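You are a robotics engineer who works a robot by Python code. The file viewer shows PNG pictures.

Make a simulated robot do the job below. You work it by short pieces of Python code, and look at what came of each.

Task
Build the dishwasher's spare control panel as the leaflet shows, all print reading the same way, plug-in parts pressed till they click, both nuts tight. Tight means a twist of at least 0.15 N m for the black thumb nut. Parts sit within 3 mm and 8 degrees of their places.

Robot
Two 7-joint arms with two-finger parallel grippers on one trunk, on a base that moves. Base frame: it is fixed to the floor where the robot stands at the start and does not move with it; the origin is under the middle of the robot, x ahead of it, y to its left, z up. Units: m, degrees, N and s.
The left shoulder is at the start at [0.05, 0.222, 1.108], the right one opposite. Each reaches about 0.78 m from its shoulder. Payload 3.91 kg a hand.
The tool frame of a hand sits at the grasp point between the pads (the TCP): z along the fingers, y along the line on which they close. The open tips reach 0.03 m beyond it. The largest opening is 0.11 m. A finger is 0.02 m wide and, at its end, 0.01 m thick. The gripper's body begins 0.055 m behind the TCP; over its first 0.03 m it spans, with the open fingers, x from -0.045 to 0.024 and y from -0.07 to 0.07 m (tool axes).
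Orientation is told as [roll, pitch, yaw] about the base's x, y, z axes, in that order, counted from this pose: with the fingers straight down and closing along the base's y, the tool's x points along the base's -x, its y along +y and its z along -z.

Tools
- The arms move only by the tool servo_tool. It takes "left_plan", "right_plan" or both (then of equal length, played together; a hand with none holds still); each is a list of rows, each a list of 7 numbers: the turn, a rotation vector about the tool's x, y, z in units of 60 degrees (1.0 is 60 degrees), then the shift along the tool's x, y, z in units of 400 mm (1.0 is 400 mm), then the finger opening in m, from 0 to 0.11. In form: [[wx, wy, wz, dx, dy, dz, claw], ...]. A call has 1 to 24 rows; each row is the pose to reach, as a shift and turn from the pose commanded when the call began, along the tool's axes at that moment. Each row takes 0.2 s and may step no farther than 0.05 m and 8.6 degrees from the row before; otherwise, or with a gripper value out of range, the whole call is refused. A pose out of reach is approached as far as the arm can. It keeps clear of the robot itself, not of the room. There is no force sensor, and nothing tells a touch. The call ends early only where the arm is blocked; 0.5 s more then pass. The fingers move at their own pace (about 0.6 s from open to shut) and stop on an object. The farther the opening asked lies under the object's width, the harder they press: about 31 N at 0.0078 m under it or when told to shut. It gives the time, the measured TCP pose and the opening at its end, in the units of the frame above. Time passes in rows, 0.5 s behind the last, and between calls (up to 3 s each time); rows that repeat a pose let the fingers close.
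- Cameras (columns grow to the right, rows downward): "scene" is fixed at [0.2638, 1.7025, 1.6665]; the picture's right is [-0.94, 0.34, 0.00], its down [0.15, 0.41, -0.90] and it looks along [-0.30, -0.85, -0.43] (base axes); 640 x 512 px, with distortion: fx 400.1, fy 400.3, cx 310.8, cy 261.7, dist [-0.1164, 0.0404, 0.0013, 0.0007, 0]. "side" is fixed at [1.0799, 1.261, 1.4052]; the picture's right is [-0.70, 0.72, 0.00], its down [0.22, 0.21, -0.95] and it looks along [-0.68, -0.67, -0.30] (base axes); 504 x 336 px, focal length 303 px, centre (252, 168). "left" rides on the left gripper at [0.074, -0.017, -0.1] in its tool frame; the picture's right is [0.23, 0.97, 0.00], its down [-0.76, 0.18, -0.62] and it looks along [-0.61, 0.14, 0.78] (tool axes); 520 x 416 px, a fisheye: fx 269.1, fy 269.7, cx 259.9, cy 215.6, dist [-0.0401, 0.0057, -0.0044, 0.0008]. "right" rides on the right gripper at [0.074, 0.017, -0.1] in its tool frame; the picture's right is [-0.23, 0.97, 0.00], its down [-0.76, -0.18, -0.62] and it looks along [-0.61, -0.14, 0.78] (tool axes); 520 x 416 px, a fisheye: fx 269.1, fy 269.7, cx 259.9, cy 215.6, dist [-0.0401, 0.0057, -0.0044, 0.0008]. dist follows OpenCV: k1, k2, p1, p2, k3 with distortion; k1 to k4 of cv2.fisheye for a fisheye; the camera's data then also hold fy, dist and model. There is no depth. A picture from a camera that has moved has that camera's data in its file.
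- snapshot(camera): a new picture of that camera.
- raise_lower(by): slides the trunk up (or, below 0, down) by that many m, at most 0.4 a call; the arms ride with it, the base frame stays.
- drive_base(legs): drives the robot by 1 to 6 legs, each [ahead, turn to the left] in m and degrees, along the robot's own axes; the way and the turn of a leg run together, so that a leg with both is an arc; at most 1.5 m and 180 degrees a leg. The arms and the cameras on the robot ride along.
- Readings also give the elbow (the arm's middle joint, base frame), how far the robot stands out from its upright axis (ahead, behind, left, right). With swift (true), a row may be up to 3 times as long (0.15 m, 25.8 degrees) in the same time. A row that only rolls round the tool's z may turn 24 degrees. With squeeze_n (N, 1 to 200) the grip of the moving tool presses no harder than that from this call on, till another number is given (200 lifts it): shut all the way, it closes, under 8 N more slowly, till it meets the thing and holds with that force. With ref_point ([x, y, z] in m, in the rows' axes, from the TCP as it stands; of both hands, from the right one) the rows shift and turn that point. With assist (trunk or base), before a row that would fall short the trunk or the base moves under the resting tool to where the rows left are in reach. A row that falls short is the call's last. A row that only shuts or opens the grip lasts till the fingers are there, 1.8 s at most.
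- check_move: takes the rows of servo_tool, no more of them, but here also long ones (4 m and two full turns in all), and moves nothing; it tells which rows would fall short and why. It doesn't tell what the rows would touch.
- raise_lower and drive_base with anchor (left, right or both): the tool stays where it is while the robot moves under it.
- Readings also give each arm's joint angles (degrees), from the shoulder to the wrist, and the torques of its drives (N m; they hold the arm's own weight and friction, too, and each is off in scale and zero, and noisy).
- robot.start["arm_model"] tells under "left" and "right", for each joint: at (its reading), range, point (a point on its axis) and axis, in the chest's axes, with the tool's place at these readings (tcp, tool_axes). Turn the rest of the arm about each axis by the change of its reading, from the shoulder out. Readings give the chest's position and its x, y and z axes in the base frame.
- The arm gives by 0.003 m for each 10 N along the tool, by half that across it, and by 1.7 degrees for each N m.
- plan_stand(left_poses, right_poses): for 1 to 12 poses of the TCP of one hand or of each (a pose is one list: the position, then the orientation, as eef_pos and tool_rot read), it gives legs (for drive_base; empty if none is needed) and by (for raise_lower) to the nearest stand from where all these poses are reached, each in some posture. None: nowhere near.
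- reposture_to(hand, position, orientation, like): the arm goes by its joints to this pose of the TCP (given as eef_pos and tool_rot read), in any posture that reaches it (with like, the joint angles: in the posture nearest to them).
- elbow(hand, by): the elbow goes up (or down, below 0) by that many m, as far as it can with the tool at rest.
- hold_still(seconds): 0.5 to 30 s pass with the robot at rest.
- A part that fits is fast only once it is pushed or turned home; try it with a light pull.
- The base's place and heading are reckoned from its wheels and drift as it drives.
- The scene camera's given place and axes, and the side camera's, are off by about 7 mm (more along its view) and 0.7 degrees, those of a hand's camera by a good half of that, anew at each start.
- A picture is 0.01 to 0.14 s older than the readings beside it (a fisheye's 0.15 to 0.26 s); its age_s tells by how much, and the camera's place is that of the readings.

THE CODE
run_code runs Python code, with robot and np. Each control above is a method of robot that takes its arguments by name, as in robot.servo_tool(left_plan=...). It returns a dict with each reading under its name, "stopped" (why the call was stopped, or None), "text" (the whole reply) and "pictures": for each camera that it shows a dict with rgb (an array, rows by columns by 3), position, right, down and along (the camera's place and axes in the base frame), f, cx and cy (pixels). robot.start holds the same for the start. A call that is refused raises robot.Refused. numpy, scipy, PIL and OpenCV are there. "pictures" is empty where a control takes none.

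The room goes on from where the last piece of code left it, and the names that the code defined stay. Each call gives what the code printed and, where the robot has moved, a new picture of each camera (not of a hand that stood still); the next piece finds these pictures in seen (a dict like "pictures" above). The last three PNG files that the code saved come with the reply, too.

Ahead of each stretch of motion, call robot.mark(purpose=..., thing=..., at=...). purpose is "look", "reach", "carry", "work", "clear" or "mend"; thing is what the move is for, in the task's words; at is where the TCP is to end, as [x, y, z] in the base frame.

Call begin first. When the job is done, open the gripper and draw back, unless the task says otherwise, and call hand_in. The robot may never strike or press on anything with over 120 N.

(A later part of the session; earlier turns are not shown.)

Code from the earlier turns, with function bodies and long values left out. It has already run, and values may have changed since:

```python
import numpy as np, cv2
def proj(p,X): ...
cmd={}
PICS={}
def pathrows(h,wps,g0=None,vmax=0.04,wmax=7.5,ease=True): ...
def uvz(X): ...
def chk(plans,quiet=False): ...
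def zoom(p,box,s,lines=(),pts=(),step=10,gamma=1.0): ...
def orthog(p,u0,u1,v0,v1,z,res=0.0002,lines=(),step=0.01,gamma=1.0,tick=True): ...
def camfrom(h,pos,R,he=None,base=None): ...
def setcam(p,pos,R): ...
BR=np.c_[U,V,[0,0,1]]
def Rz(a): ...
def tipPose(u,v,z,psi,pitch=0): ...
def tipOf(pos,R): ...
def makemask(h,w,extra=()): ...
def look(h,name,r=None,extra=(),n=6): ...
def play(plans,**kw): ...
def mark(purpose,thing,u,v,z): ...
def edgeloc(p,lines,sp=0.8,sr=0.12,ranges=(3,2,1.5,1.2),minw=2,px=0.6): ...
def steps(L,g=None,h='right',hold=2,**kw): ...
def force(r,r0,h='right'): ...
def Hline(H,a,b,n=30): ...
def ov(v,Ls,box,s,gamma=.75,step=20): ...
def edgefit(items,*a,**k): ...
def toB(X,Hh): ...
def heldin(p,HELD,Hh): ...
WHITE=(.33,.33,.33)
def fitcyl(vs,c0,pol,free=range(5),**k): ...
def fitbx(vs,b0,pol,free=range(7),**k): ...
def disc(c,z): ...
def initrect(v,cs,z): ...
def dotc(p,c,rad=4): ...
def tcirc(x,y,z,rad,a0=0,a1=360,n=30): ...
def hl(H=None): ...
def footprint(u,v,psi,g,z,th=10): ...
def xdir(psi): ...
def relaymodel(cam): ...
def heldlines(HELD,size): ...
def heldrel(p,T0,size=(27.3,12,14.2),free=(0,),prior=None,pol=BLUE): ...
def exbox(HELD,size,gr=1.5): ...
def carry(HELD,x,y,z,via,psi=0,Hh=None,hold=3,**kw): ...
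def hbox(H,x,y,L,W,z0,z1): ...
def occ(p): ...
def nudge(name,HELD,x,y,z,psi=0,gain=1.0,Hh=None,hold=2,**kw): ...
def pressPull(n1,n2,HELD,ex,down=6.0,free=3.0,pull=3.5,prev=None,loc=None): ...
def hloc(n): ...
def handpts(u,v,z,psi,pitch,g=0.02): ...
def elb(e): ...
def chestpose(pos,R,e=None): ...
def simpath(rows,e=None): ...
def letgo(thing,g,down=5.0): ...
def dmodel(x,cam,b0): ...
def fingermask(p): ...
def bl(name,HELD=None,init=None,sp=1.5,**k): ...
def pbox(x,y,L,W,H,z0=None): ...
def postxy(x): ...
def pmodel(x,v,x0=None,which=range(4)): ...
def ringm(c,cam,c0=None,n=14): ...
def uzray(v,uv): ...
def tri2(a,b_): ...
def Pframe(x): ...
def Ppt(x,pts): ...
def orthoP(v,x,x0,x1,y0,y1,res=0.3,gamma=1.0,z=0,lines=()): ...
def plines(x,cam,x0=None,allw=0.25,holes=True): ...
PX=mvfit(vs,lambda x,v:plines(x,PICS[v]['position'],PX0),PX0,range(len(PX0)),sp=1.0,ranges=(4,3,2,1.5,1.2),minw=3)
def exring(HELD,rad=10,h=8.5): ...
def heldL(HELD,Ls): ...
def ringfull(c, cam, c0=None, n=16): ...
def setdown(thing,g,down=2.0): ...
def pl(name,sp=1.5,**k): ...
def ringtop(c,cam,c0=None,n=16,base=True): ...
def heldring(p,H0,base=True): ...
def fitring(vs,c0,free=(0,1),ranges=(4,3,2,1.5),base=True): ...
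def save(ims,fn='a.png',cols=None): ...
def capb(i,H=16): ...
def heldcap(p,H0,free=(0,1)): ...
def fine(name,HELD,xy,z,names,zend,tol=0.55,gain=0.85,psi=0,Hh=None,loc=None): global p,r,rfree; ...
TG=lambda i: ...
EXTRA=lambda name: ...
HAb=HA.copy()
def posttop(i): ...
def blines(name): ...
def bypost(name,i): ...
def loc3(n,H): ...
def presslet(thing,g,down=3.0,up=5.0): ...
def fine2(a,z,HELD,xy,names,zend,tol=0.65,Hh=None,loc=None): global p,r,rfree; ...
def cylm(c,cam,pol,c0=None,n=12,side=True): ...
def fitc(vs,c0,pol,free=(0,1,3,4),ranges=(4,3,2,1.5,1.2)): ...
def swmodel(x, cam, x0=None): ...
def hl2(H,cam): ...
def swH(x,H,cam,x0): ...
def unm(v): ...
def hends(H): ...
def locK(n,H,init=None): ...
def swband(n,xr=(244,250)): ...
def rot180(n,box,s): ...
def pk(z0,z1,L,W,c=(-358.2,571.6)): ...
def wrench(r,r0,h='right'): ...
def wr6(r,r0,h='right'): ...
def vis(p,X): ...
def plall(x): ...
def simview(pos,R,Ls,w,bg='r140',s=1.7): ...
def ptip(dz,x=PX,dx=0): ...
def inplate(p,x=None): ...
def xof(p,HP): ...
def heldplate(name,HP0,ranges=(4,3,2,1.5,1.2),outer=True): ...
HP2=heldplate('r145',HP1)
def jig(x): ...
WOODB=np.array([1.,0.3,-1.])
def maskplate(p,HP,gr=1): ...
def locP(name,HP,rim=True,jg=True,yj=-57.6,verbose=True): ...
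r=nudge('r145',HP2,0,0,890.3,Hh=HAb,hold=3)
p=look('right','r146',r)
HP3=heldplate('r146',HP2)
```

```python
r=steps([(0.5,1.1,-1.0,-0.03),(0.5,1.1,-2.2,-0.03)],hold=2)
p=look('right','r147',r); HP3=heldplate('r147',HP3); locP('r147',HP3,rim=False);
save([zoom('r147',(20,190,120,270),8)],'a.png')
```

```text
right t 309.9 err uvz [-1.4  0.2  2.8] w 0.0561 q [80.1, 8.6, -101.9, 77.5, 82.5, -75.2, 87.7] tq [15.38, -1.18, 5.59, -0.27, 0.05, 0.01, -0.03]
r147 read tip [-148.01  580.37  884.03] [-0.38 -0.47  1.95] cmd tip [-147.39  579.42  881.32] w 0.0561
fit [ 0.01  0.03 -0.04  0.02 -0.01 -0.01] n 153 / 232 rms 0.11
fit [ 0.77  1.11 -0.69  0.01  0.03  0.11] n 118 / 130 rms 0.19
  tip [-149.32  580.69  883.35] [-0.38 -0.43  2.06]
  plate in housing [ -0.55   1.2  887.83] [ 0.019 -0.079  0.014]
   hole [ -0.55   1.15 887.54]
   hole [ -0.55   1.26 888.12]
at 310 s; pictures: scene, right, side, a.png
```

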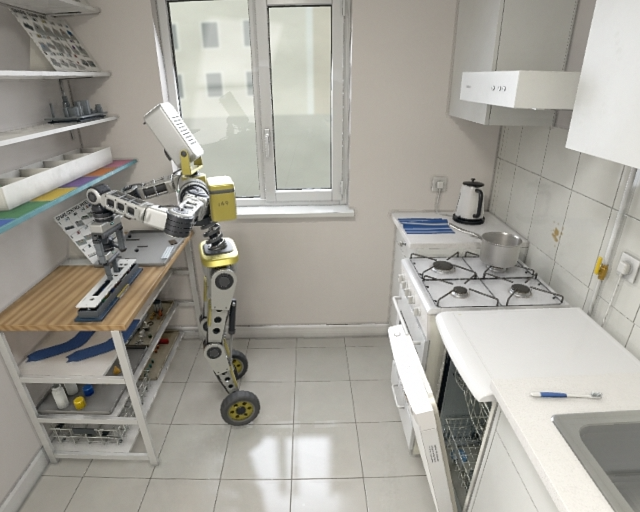

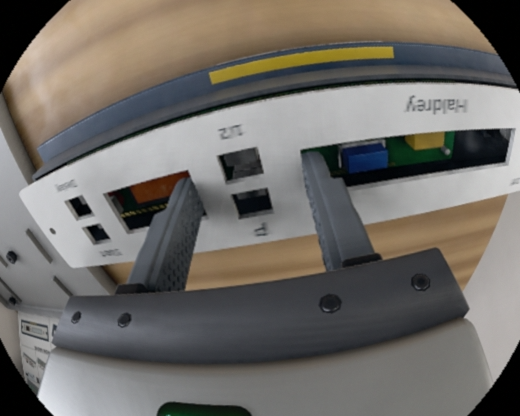

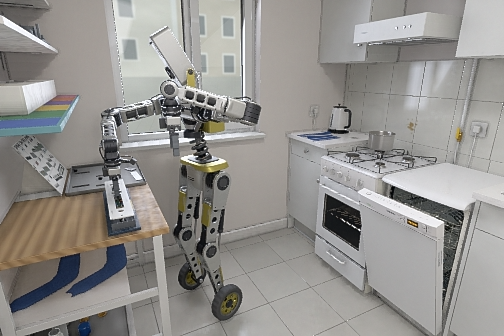

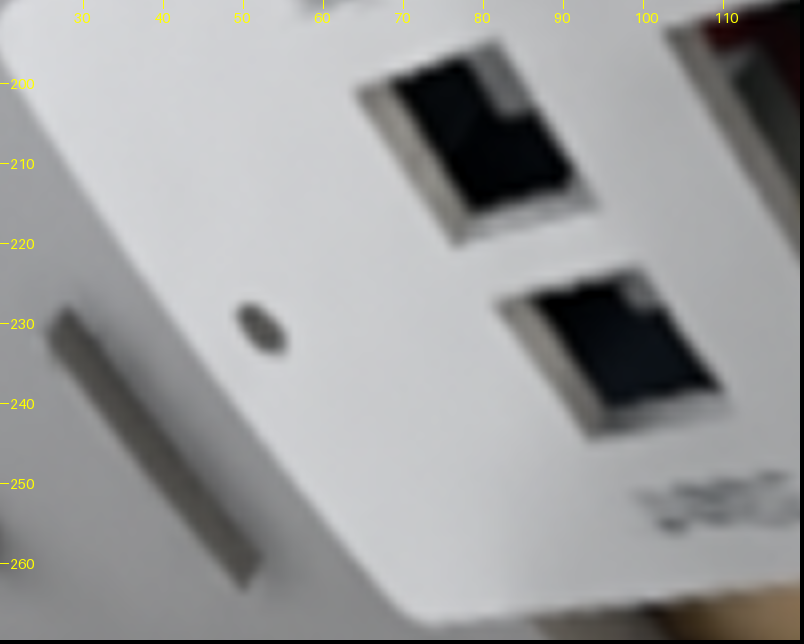

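```python
r=steps([(0.5,-0.9,-0.3)],hold=2)
p=look('right','r148',r); HP3=heldplate('r148',HP3); locP('r148',HP3,rim=False);
```

```text
right t 310.6 err uvz [0.7 0.2 1.4] w 0.0561 q [79.9, 8.7, -102.0, 78.0, 82.2, -75.1, 88.1] tq [14.85, -0.66, 5.26, -0.04, -0.02, 0.07, 0.0]
r148 read tip [-147.16  578.99  882.34] [-0.32 -0.45  1.97] cmd tip [-146.89  578.52  881.02] w 0.0561
fit [-0.   -0.02  0.01  0.01  0.    0.  ] n 153 / 232 rms 0.11
fit [1.2  1.11 0.91 0.02 0.04 0.09] n 118 / 130 rms 0.2
  tip [-148.62  579.71  883.25] [-0.31 -0.41  2.05]
  plate in housing [  0.12   0.19 887.8 ] [-0.003 -0.001  0.015]
   hole [  0.12   0.13 887.8 ]
   hole [  0.12   0.24 887.81]
at 311 s; pictures: scene, side
```

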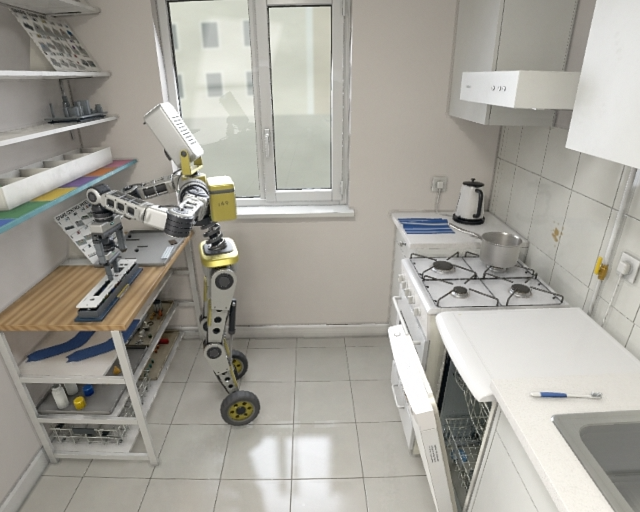

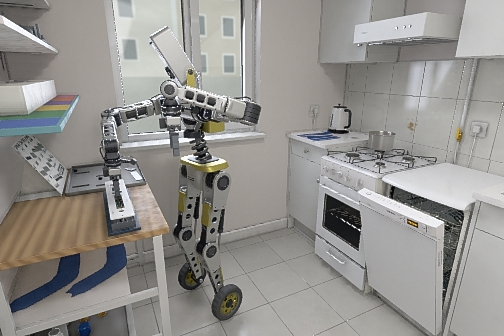

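```python
r=steps([(0.1,0,-2.3),(0.2,0,-4.6),(0.2,0,-7)],hold=2)
p=look('right','r149',r); HP4=heldplate('r149',HP3); locP('r149',HP4,rim=False); print(force(r,PICS['r148']['rd']))
pl_=look('left','l7',r)
save([zoom('r149',(20,190,120,270),8),zoom('l7',(150,160,230,230),9)],'a.png')
```

```text
right t 311.7 err uvz [0.3 1.1 1.7] w 0.0561 q [79.3, 8.6, -102.2, 77.4, 81.8, -74.6, 87.8] tq [14.67, -1.12, 5.36, 0.05, -0.03, 0.08, -0.01]
r149 read tip [-147.09  580.07  875.88] [-0.35 -0.51  1.95] cmd tip [-146.69  578.52  874.02] w 0.0561
fit [ 0.01 -0.    0.01 -0.01  0.01  0.01] n 149 / 232 rms 0.11
fit [-0.08  0.7   1.02  0.02  0.05  0.12] n 117 / 130 rms 0.21
  tip [-147.72  579.72  876.9 ] [-0.35 -0.46  2.06]
  plate in housing [  1.03   0.16 881.42] [ 0.033 -0.036  0.032]
   hole [  1.03   0.04 881.29]
   hole [  1.03   0.27 881.55]
[-0.3 -0.3 -0.2]
l7 read tip [-472.31  370.97 1129.29] [-0.02  0.17 -6.45] cmd tip [-471.37  371.34 1128.08] w 0.1101
at 312 s; pictures: scene, right, side, a.png
```

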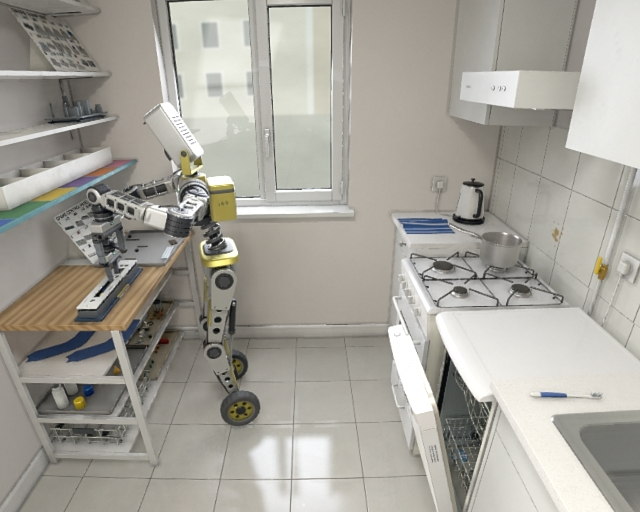

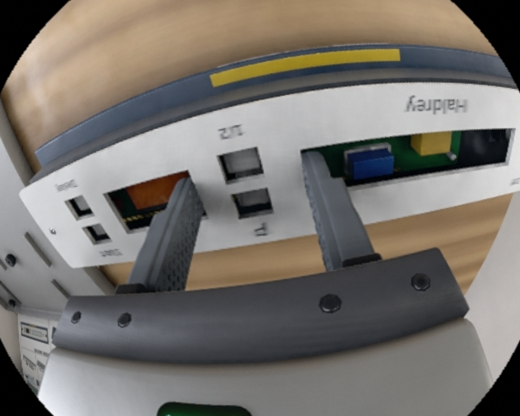

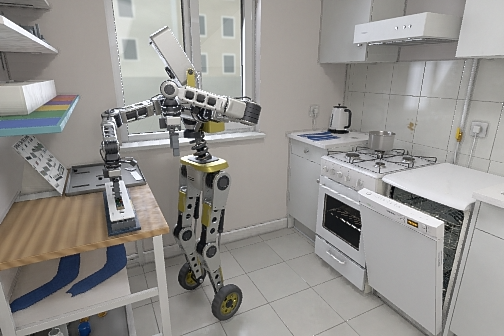

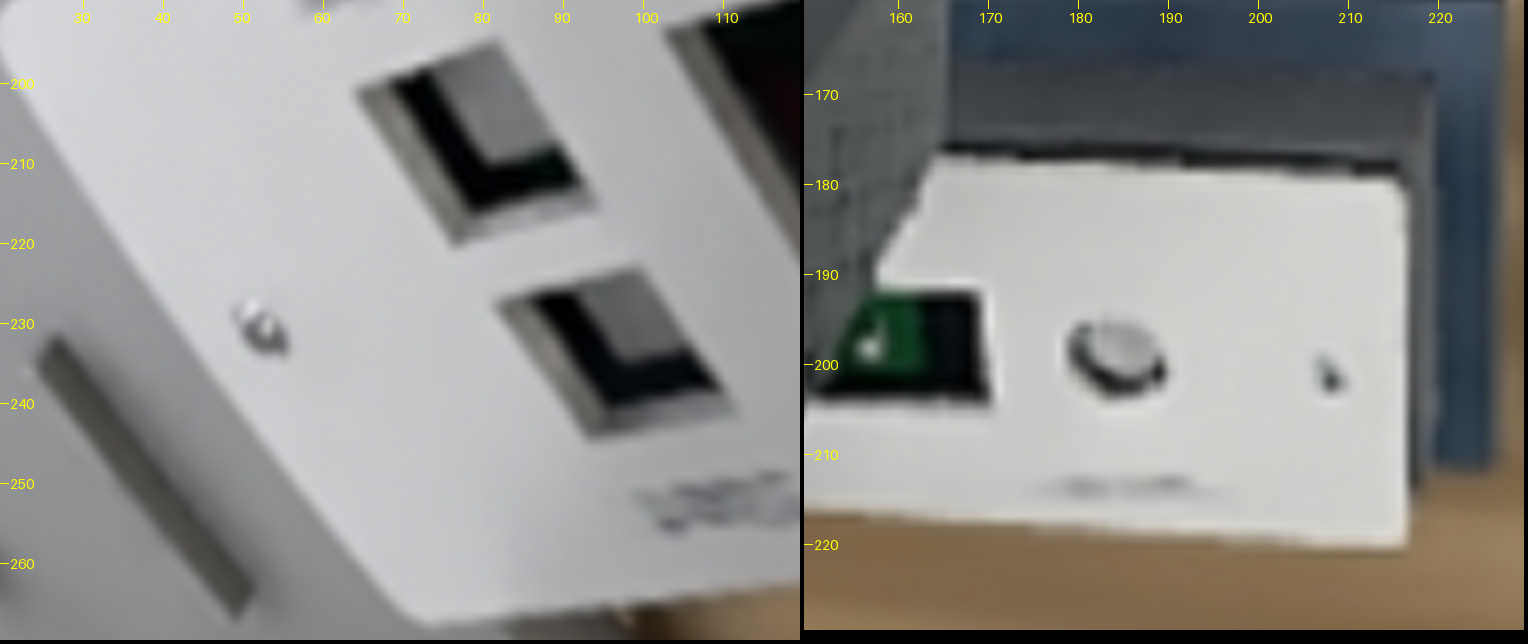

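```python
r=steps([(-0.7,-0.1,-1.5),(-0.8,-0.1,-4),(-0.8,-0.1,-6.5),(-0.8,-0.1,-9)],hold=2)
p=look('right','r150',r); HP4=heldplate('r150',HP4); locP('r150',HP4,rim=False); print(force(r,PICS['r148']['rd']))
pl_=look('left','l8',r)
save([zoom('r150',(20,130,300,270),4.2,step=20),zoom('l8',(150,160,230,230),8)],'a.png')
```

```text
right t 313.0 err uvz [-1.5  0.1  0.2] w 0.0561 q [78.2, 8.0, -102.6, 76.3, 81.0, -73.8, 87.7] tq [15.07, -1.06, 5.22, 0.43, 0.13, 0.07, 0.01]
r150 read tip [-148.7   579.05  866.13] [-0.28 -0.57  1.93] cmd tip [-147.49  578.42  865.02] w 0.0561
fit [-0.05 -0.01  0.01  0.01 -0.01 -0.01] n 152 / 232 rms 0.11
fit [-0.24  0.31  0.36  0.01  0.05  0.1 ] n 116 / 130 rms 0.24
  tip [-148.9   578.7   866.49] [-0.29 -0.52  2.03]
  plate in housing [ -0.24  -0.81 871.08] [ 0.112  0.018 -0.015]
   hole [ -0.24  -0.75 871.14]
   hole [ -0.24  -0.86 871.01]
[ 0.1 -0.9  0.9]
l8 read tip [-472.29  371.03 1129.29] [-0.02  0.17 -6.45] cmd tip [-471.37  371.34 1128.08] w 0.1101
at 313 s; pictures: scene, right, side, a.png
```

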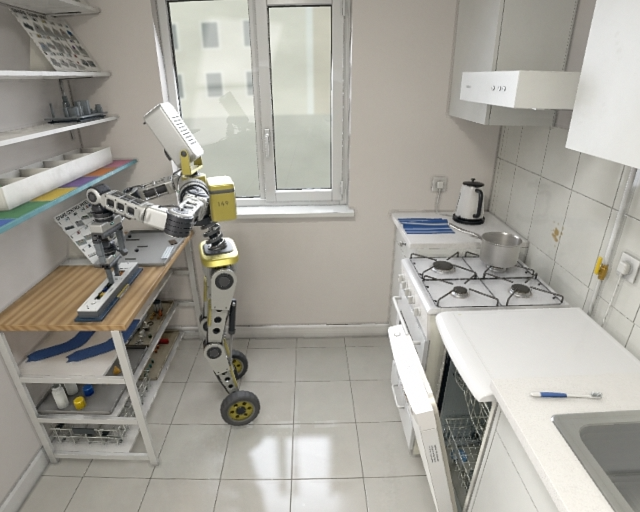

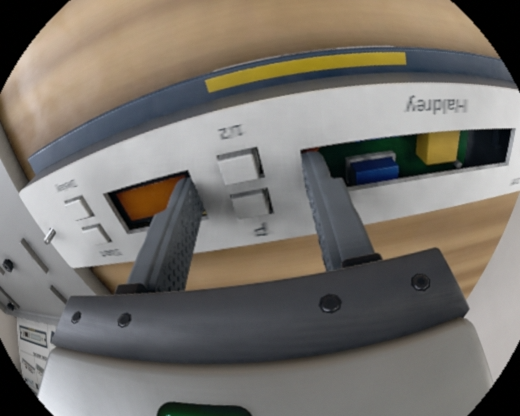

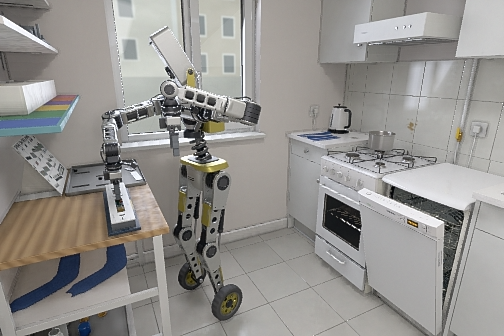

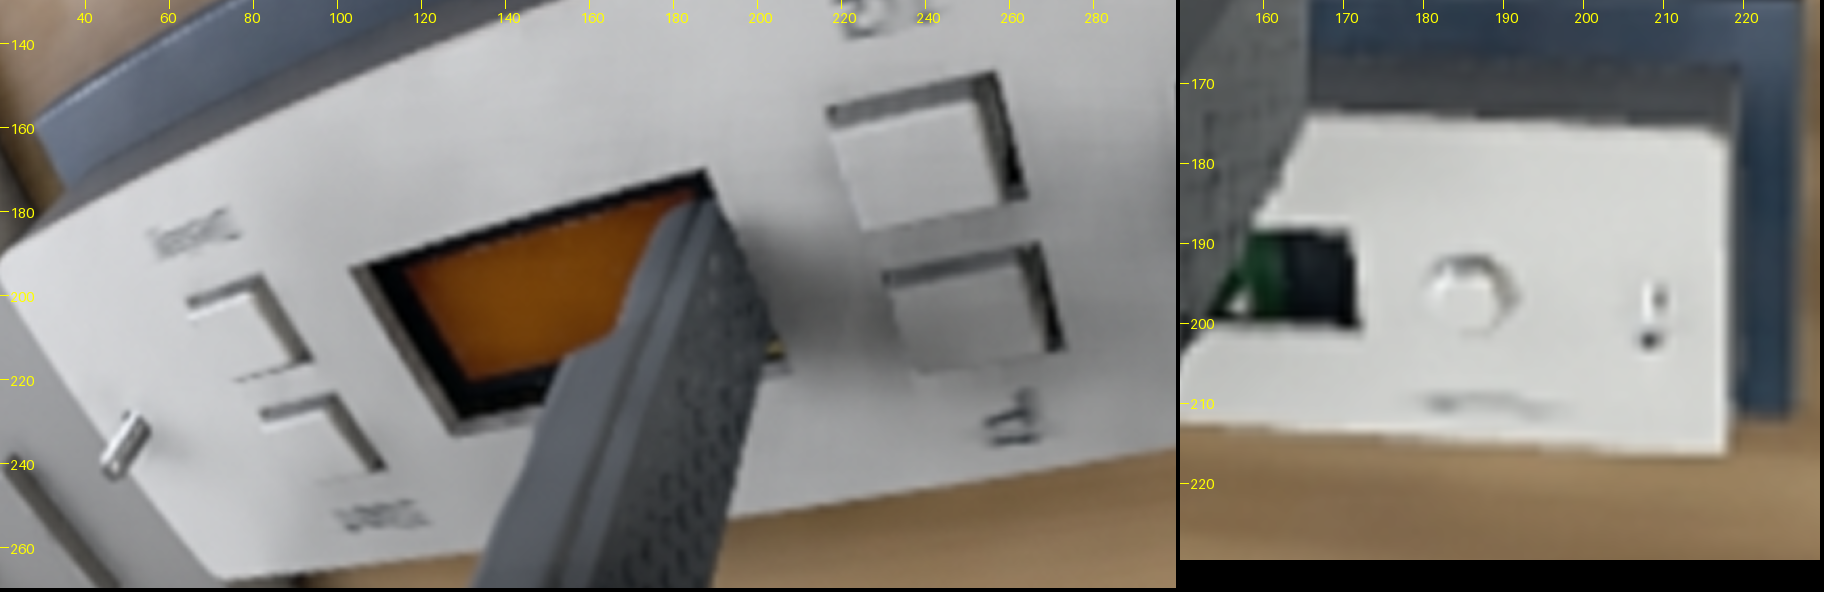

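```python
r=steps([(0.1,0.4,-1.5),(0.1,0.5,-3.2)],hold=2)
p=look('right','r151',r); HP4=heldplate('r151',HP4); locP('r151',HP4,rim=False); print(force(r,PICS['r148']['rd']))
t0=tipOf(*cmd['right']); mark('clear','front plate',t0[0],t0[1],900)
r=steps([(0,0,0.8)],g=0.063,hold=1)
p=look('right','r152',r); HP5=heldplate('r152',HP4); locP('r152',HP5,rim=False)
```

```text
right t 313.9 err uvz [ 0.1 -0.7  2.7] w 0.0561 q [77.9, 8.0, -102.5, 75.8, 81.1, -73.6, 87.2] tq [14.09, -0.74, 4.49, -0.04, -0.2, 0.07, 0.02]
r151 read tip [-147.82  578.75  865.15] [-0.19 -0.35  1.93] cmd tip [-147.39  578.92  861.82] w 0.0561
fit [ 0.03  0.05 -0.1   0.03  0.01  0.02] n 148 / 232 rms 0.11
fit [1.03 0.97 0.13 0.01 0.04 0.12] n 116 / 130 rms 0.22
  tip [-149.08  579.37  865.27] [-0.19 -0.3   2.05]
  plate in housing [ -0.35  -0.09 869.84] [-0.08   0.128  0.033]
   hole [ -0.35  -0.21 870.3 ]
   hole [ -0.35   0.03 869.38]
[-0.2  0.5 -2.5]
right t 314.7 err uvz [ 0.2 -0.7  1.5] w 0.0634 q [77.9, 8.0, -102.5, 75.9, 81.0, -73.6, 87.2] tq [14.32, -0.35, 4.92, 0.13, -0.06, 0.04, 0.01]
r152 read tip [-147.64  578.8   864.75] [-0.08 -0.35  1.93] cmd tip [-147.39  578.92  862.62] w 0.0634
fit [-0.01  0.11  0.12  0.05 -0.03 -0.03] n 153 / 232 rms 0.13
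fit [0.96 1.06 0.21 0.01 0.04 0.13] n 116 / 130 rms 0.23
  tip [-148.96  579.32  864.96] [-0.08 -0.31  2.07]
  plate in housing [ -0.23  -0.04 869.73] [-0.027  0.206  0.021]
   hole [ -0.22  -0.12 870.48]
   hole [ -0.23   0.03 868.98]
at 315 s; pictures: scene, right, side
```

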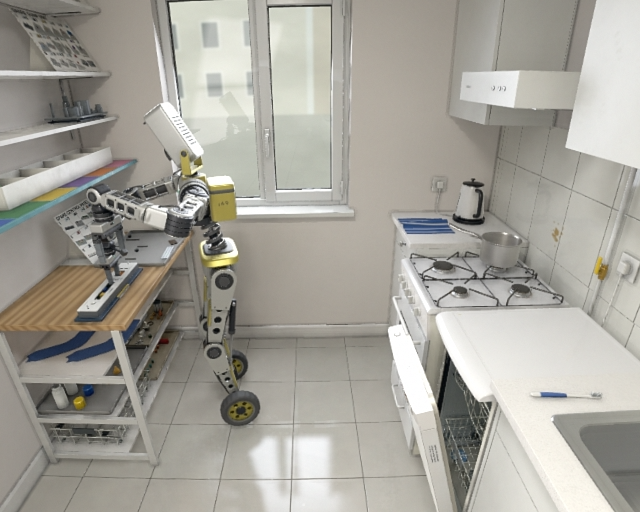

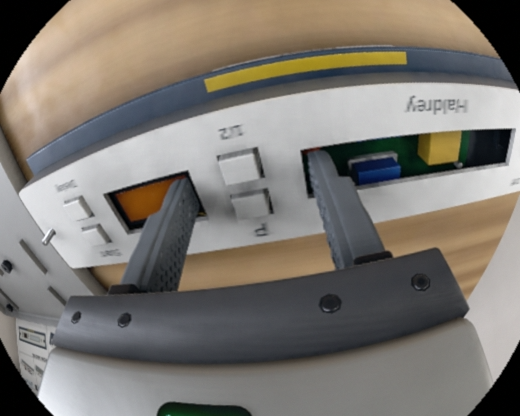

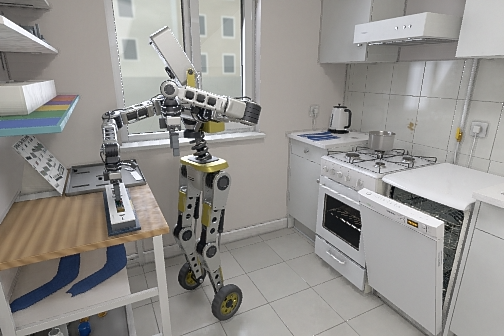

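```python
PH=xof(PICS['r152'],HP5); print(PH[:6].round(2))
pl_=look('left','l9',r)
s1=robot.snapshot(camera='side')['pictures']['side']['rgb']; s2=robot.snapshot(camera='scene')['pictures']['scene']['rgb']
up=lambda im,b,s: cv2.resize(im[b[1]:b[3],b[0]:b[2]],None,fx=s,fy=s,interpolation=cv2.INTER_CUBIC)
save([zoom('l8',(150,160,230,230),7,gamma=.6),zoom('l9',(150,160,230,230),7,gamma=.6),zoom('l9',(20,150,110,220),7,gamma=.6),up(s1,(95,180,155,240),9),up(s2,(65,255,150,330),8)],'a.png',3)
for n in ('r144',):
    print(n,'pose',tipOf(*PICS[n]['pose']))
save([orthog(n,.13,.44,.42,.54,.8304,res=0.00035,step=.02) for n in ('r107','r106','r25','r144','r141','r0')],'b.png',2)
```

```text
[-195.06  577.89  869.73    2.05   -0.03    0.21]
l9 read tip [-472.29  370.87 1129.29] [-0.02  0.16 -6.45] cmd tip [-471.37  371.34 1128.08] w 0.1101
r144 pose [363.4024 578.2429 873.2848]
at 315 s; pictures: a.png, b.png
```

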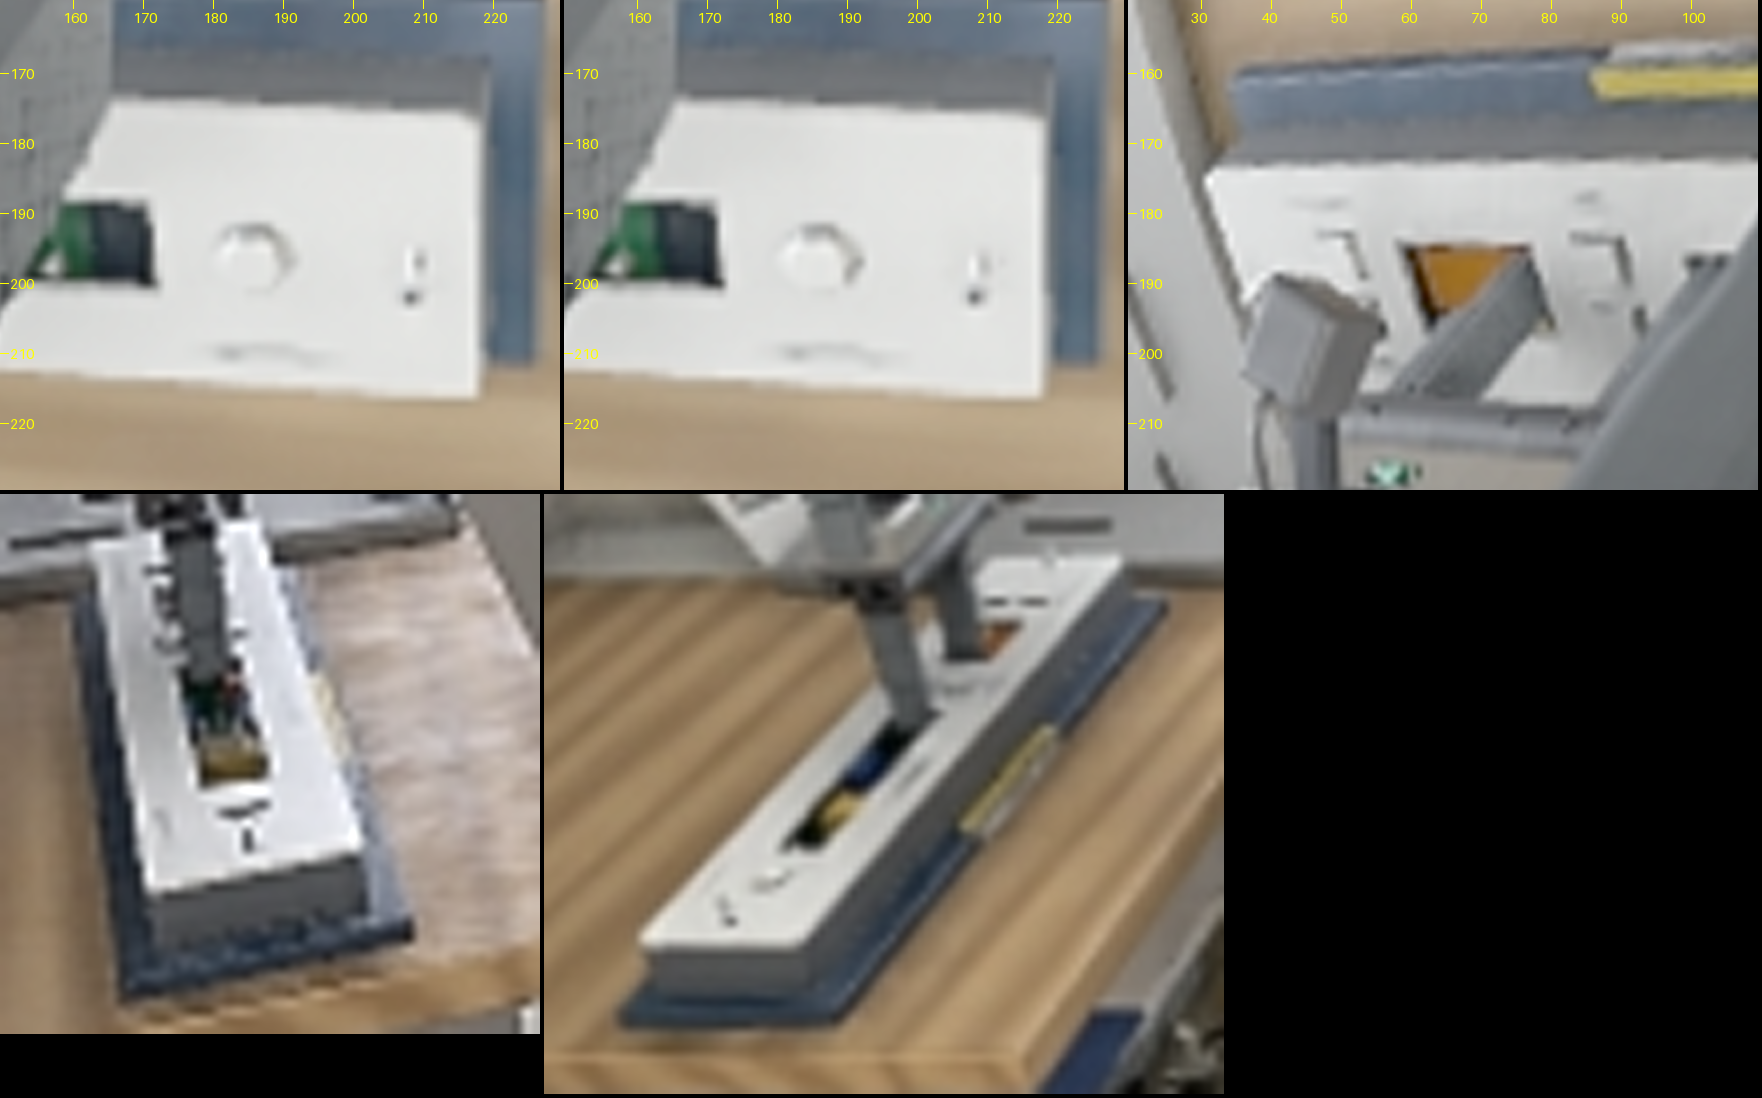

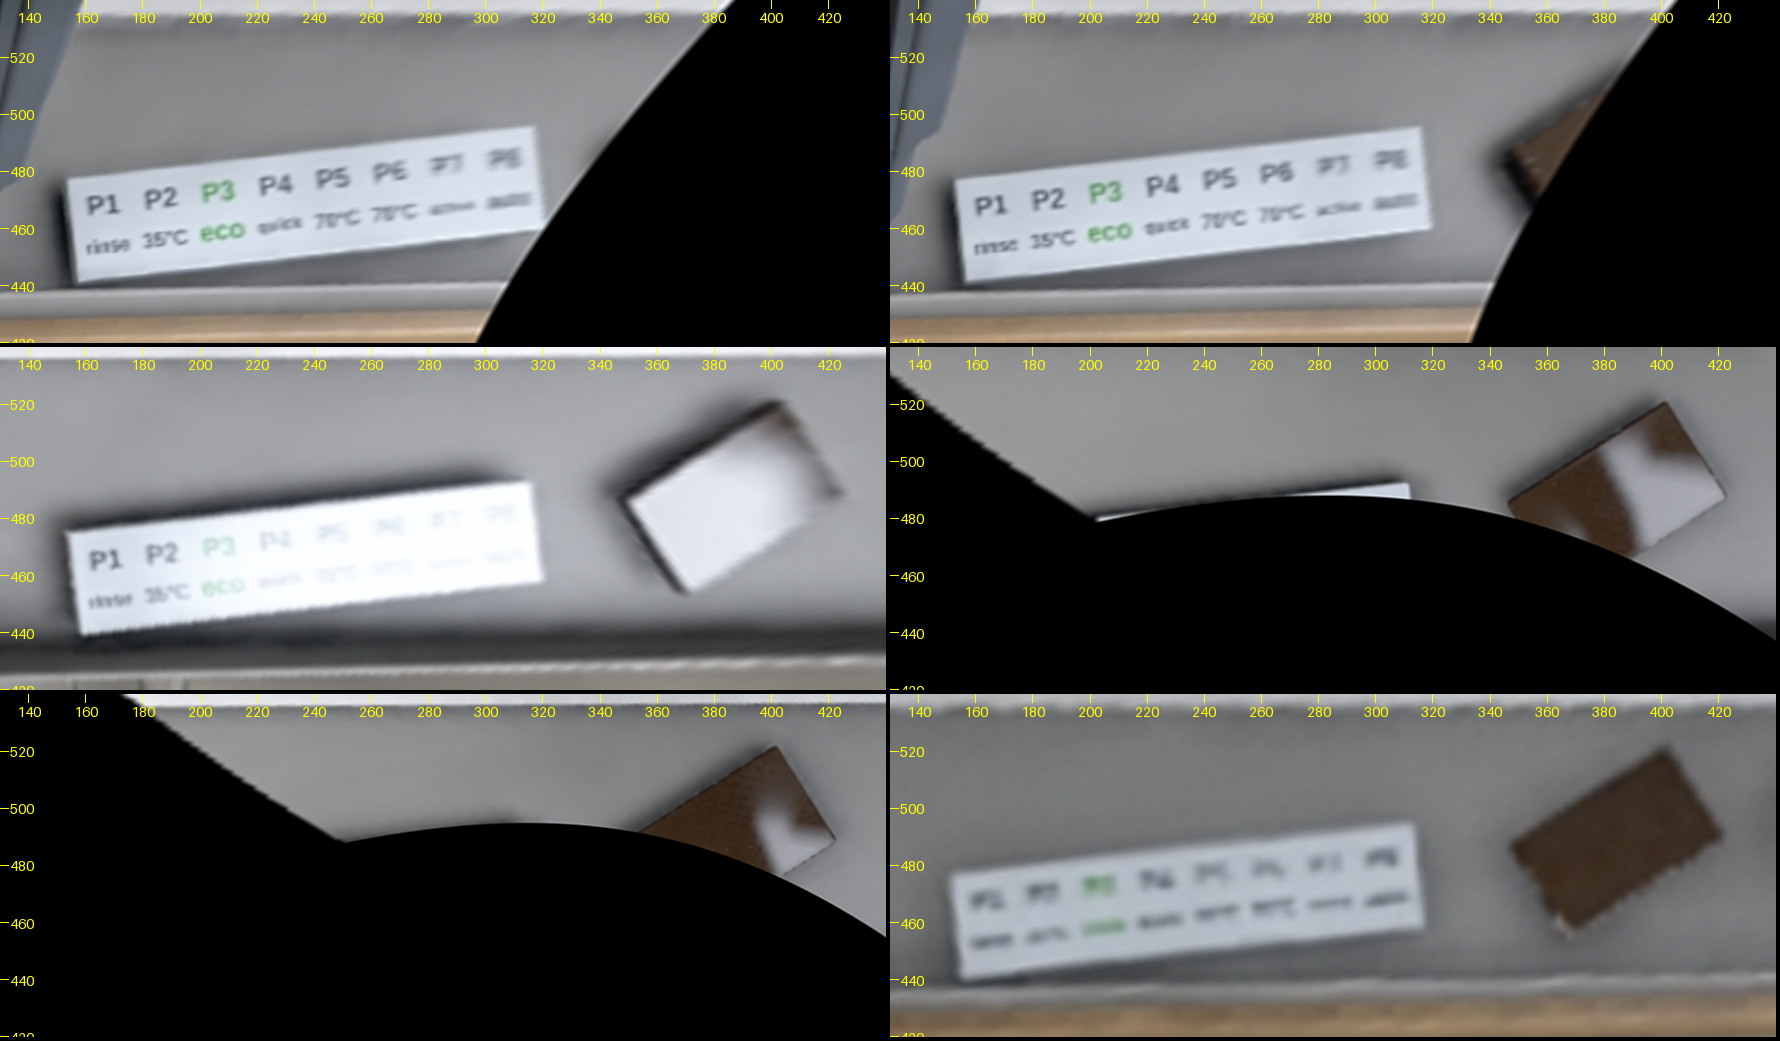

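```python
def topedges(x,cam,pol,x0=None,allw=0.05,dz_near=0):
    # x: u,v,z,psi,L,W ; only edges whose side face is turned away from the camera
    x0=x if x0 is None else x0; c=(uvz(cam)*1e3-x0[:3])@Rz(x0[3]); out=[]
    for a,b_,nrm in(((1,-1),(1,1),(1,0)),((1,1),(-1,1),(0,1)),((-1,1),(-1,-1),(-1,0)),((-1,-1),(1,-1),(0,-1))):
        nrm=np.array(nrm); dist=c[:2]@nrm-abs(nrm@[x0[4]/2,x0[5]/2])
        if dist/c[2]>allw: continue
        A=np.array(a)*[x[4]/2,x[5]/2]; B_=np.array(b_)*[x[4]/2,x[5]/2]; ln=np.linalg.norm((np.array(a)-b_)*[x0[4]/2,x0[5]/2]); t=min(.25,3/ln)
        s=np.linspace(t,1-t,max(5,int(ln/4)))[:,None]; P_=np.c_[A+s*(B_-A),np.zeros(len(s))]
        out.append((((P_@Rz(x[3]).T+x[:3])/1e3)@BR.T,-np.array(pol,float)))
    return out
ST0=np.array([235.5,468.3,831.0,6.4,163,36.])
for allw in (0.05,9):
    ST=edgefit([(PICS[n],(lambda x,n=n:topedges(x,PICS[n]['position'],WHITE,ST0,allw))) for n in ('r106','r107','r108','r144','r0')],ST0,range(6),ranges=(4,3,2,1.5),minw=3)
PN0=np.array([384.4,488.3,830.4,32.8,65,40.])
save([zoom('r107',(120,140,190,220),11,gamma=.7),zoom('r106',(100,120,200,220),9,gamma=.7)],'a.png')
save([zoom('r142',(100,0,280,110),5,gamma=.6),zoom('r7',(230,200,370,290),6,gamma=.6),zoom('r5',(285,140,370,210),8,gamma=.6),zoom('r25',(30,190,90,250),9,gamma=.6)],'b.png',2)
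```

```text
fit [234.46 465.22 832.75   6.49 161.38  39.13] n 201 / 254 rms 0.14
fit [234.15 466.93 832.99   6.44 160.95  35.31] n 387 / 490 rms 0.17
at 315 s; pictures: a.png, b.png
```

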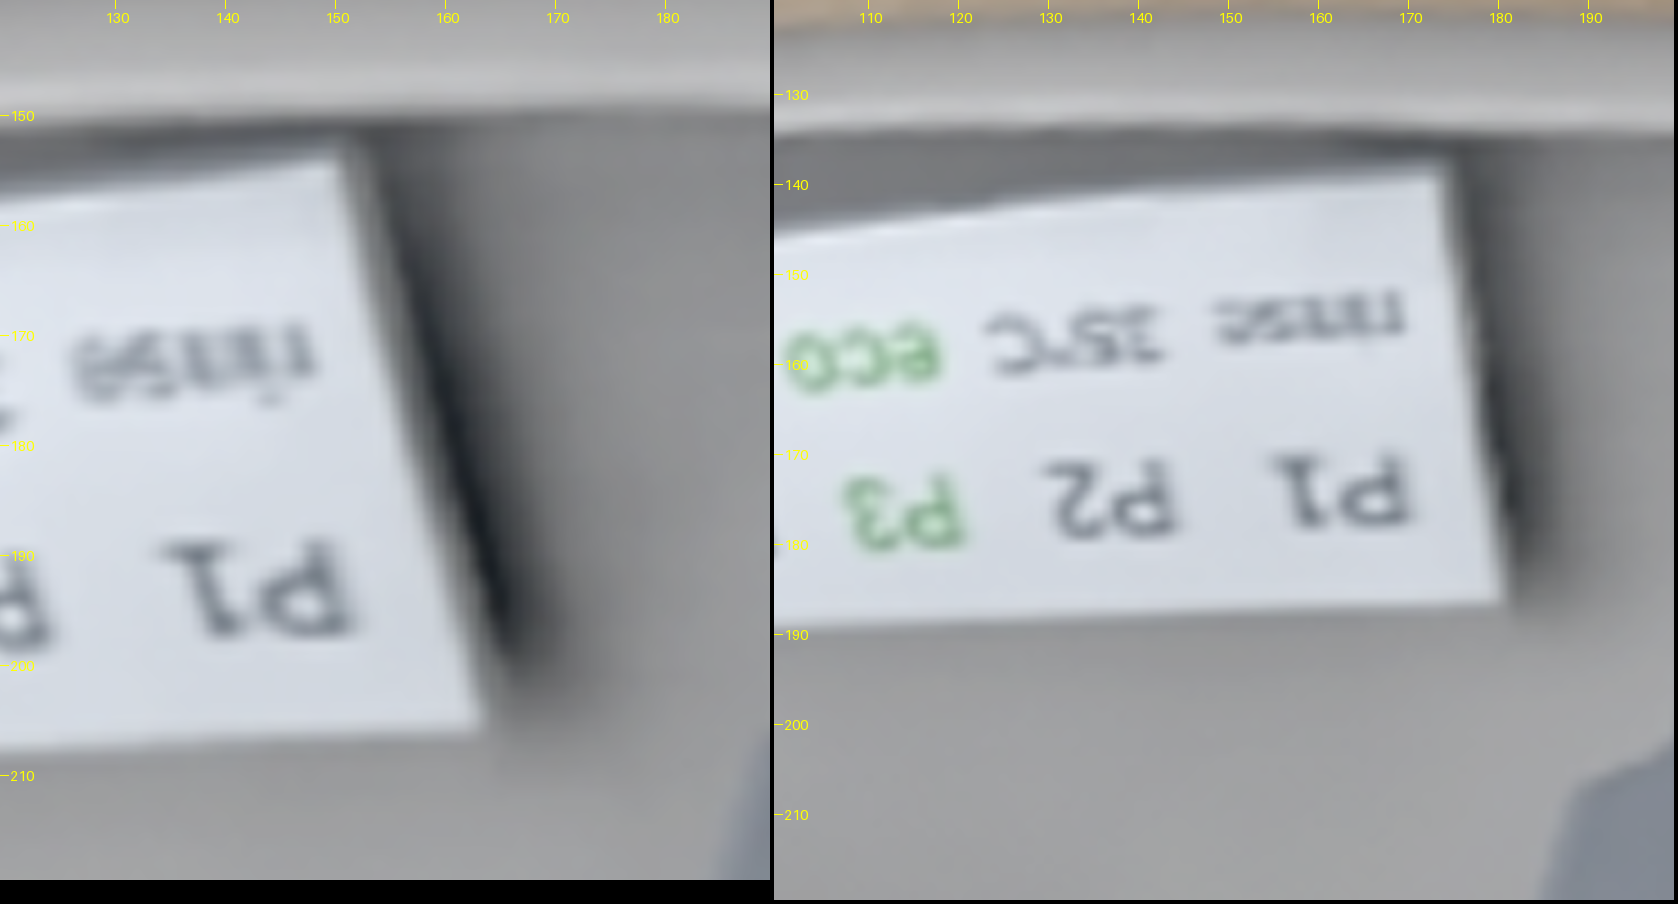

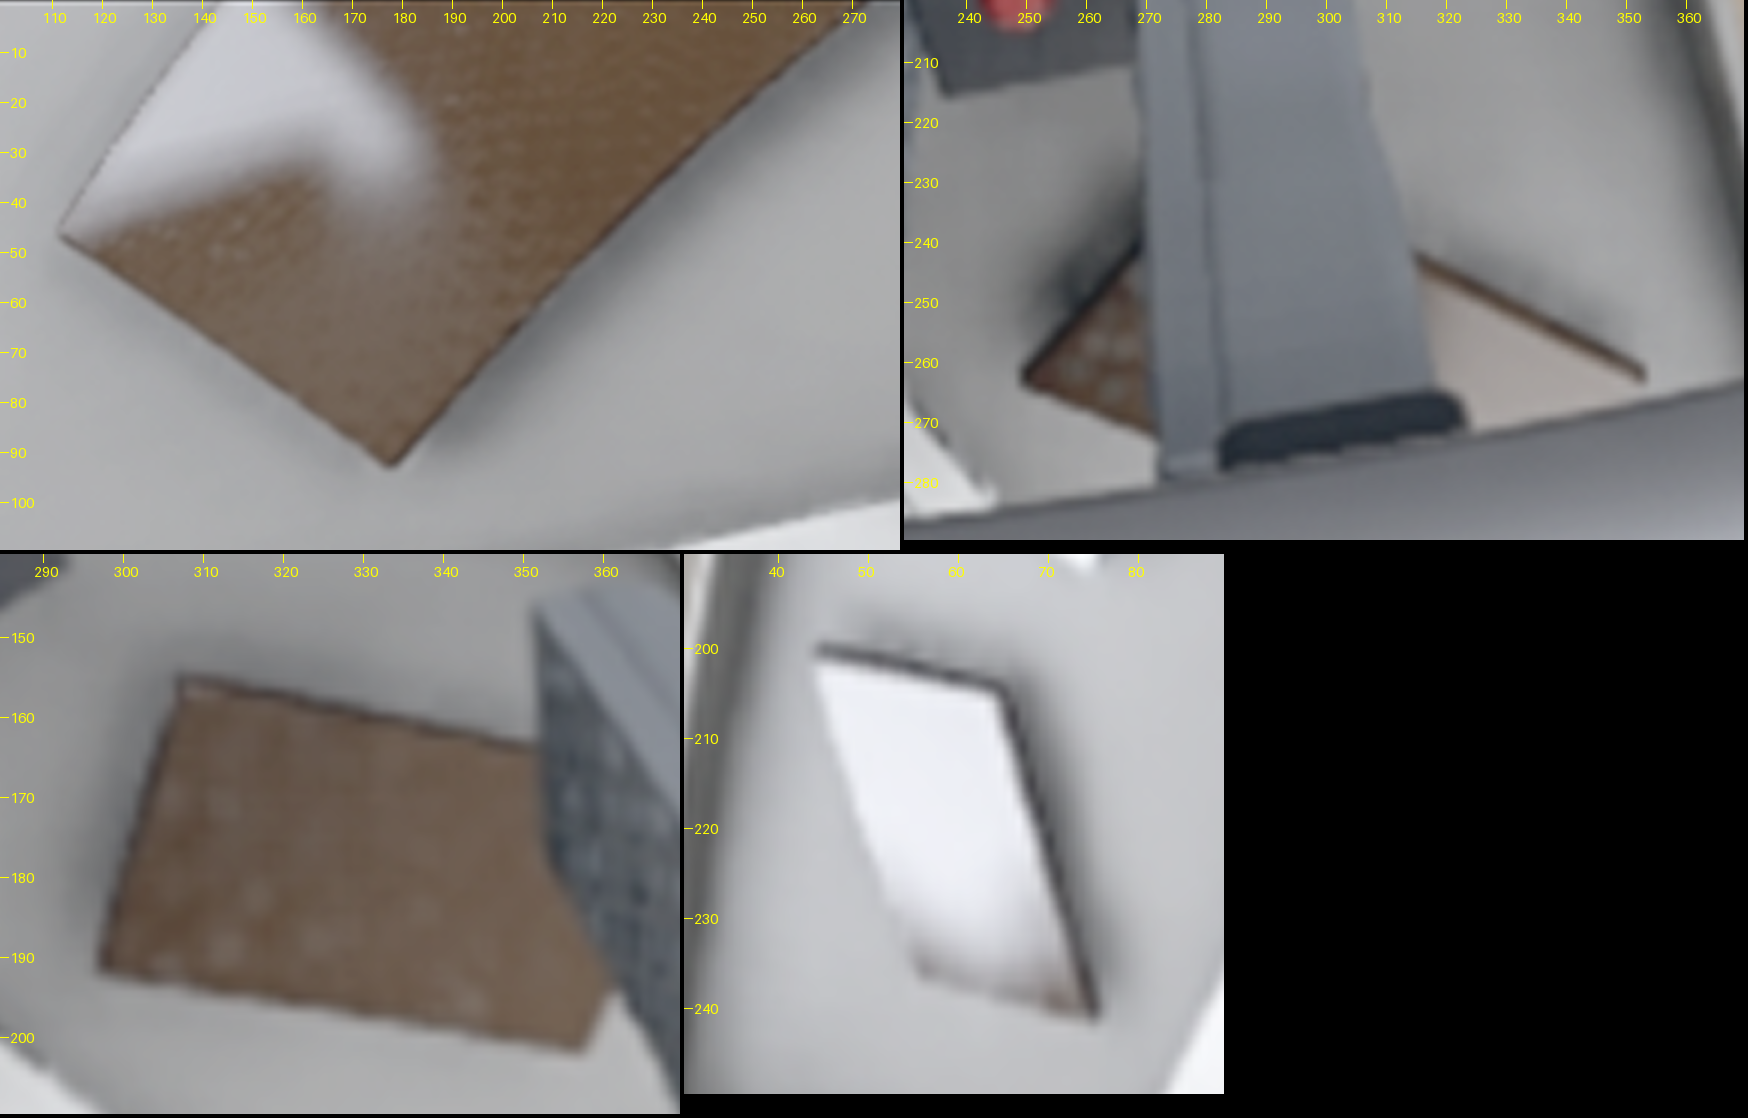

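```python
ST=np.array([234.15,466.93,832.9,6.44,161.2,35.4])
PH[4]=0; PH[5]=0; PH[2]=869.5
def sxy(ST,dx): return ST[:2]+dx*np.array([np.cos(np.radians(ST[3])),np.sin(np.radians(ST[3]))])
t0=tipOf(*cmd['right'])
for dx in (0,10,20):
    a=sxy(ST,dx); b_=uvz(Ppt(PH,(-60.2+dx,0,0))[0])*1e3
    wps=[(*tipPose(t0[0],t0[1],905,2),0.05),(*tipPose(*a,900,96.4),0.04),(*tipPose(*a,828,96.4),0.04),(*tipPose(*a,900,96.4),0.04),(*tipPose(b_[0]+40,b_[1],905,92),0.04),(*tipPose(b_[0],b_[1],885,92),0.04),(*tipPose(b_[0],b_[1],858,92),0.04)]
    rows=pathrows('right',wps,vmax=0.045); S_=simpath(rows)
    print(dx,a.round(1),b_.round(1),chk({'right':rows}))
    k=int(np.argmin([tipOf(*r_[:2])[2] for r_ in rows]))
    for i in (k,-2,-1): print('   ',S_[i][0].round(0),np.round(S_[i][1],3),S_[i][2].round(0))
```

```text
0 [234.2 466.9] [-255.2  575.7  869.5] True
    [  81.   85. -128.  133.   53.  -58.  -18.] 0.002 [ 464.  403. 1215.]
    [  77.  -17. -101.   41.   87.  -76.  -15.] 0.009 [  13.  495. 1168.]
    [  74.  -18. -102.   36.   86.  -74.  -17.] 0.002 [   7.  486. 1156.]
10 [244.1 468.1] [-245.2  576.1  869.5] True
    [  81.   87. -128.  133.   53.  -58.  -21.] 0.002 [ 469.  393. 1217.]
    [  77.  -14. -101.   46.   86.  -76.  -13.] 0.007 [  25.  505. 1169.]
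    [  75.  -15. -102.   42.   86.  -74.  -14.] 0.002 [  21.  497. 1156.]
20 [254.  469.2] [-235.2  576.5  869.5] True
    [  81.   89. -128.  132.   54.  -57.  -24.] 0.002 [ 474.  383. 1219.]
    [  78.  -11. -101.   50.   86.  -76.  -11.] 0.006 [  37.  513. 1169.]
    [  75.  -12. -102.   47.   85.  -74.  -12.] 0.001 [  33.  507. 1157.]
at 315 s; pictures: scene, side
```

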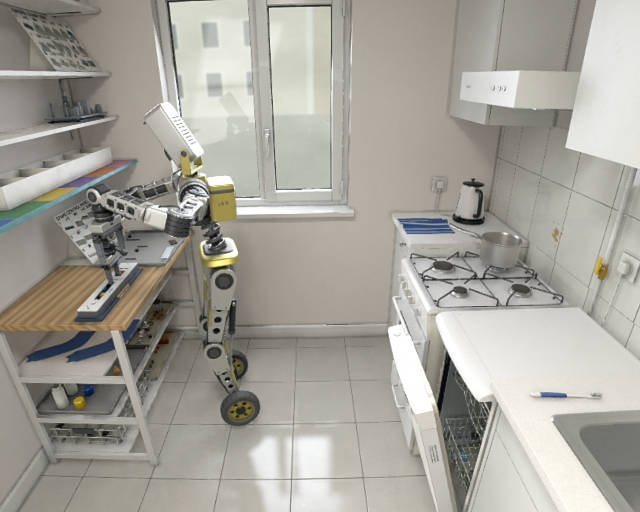

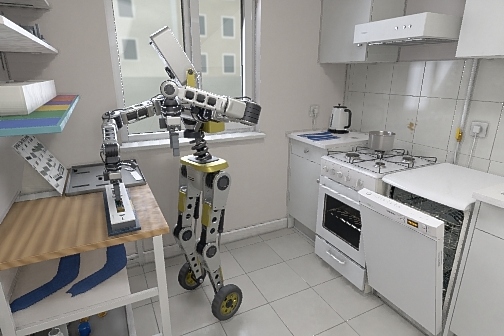

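```python
a=sxy(ST,8)
wps=[(*tipPose(t0[0],t0[1],893,2),0.063),(*tipPose(-100,565,912,15),0.058),(*tipPose(190,478,895,88),0.044),(*tipPose(a[0]-3,a[1]-0.5,868,96.4),0.042),(*tipPose(a[0],a[1]-1,847,96.44),0.042)]
rows=pathrows('right',wps,vmax=0.04); print(len(rows),chk({'right':rows}))
play({'right':rows[:2]})
mark('reach','print strip',a[0],a[1],830.7)
r=play({'right':rows[2:]+[rows[-1]]*2})
p=look('right','r153',r)
def rectL(x): return topedges(x,np.zeros(3)+[0,0,9],WHITE,allw=99)
save([ov('r153',rectL(ST),(120,0,400,290),4.2,step=20)],'a.png')
```

```text
16 True
right t 315.7 err uvz [ 0.1 -0.3  2.1] w 0.0611 q [81.6, 13.1, -100.5, 84.7, 82.6, -77.0, 85.0] tq [14.07, -0.99, 5.12, -0.39, 0.07, -0.06, -0.04]
right t 319.2 err uvz [1.4 0.1 1. ] w 0.0424 q [80.4, 89.4, -124.5, 135.0, 55.7, -60.7, -23.1] tq [3.83, 0.78, 2.81, 1.6, -0.06, 0.02, 0.03]
r153 read tip [243.48 467.06 848.69] [ 0.18  0.11 96.64] cmd tip [242.1  466.83 847.  ] w 0.0424
at 319 s; pictures: scene, right, side, a.png
```

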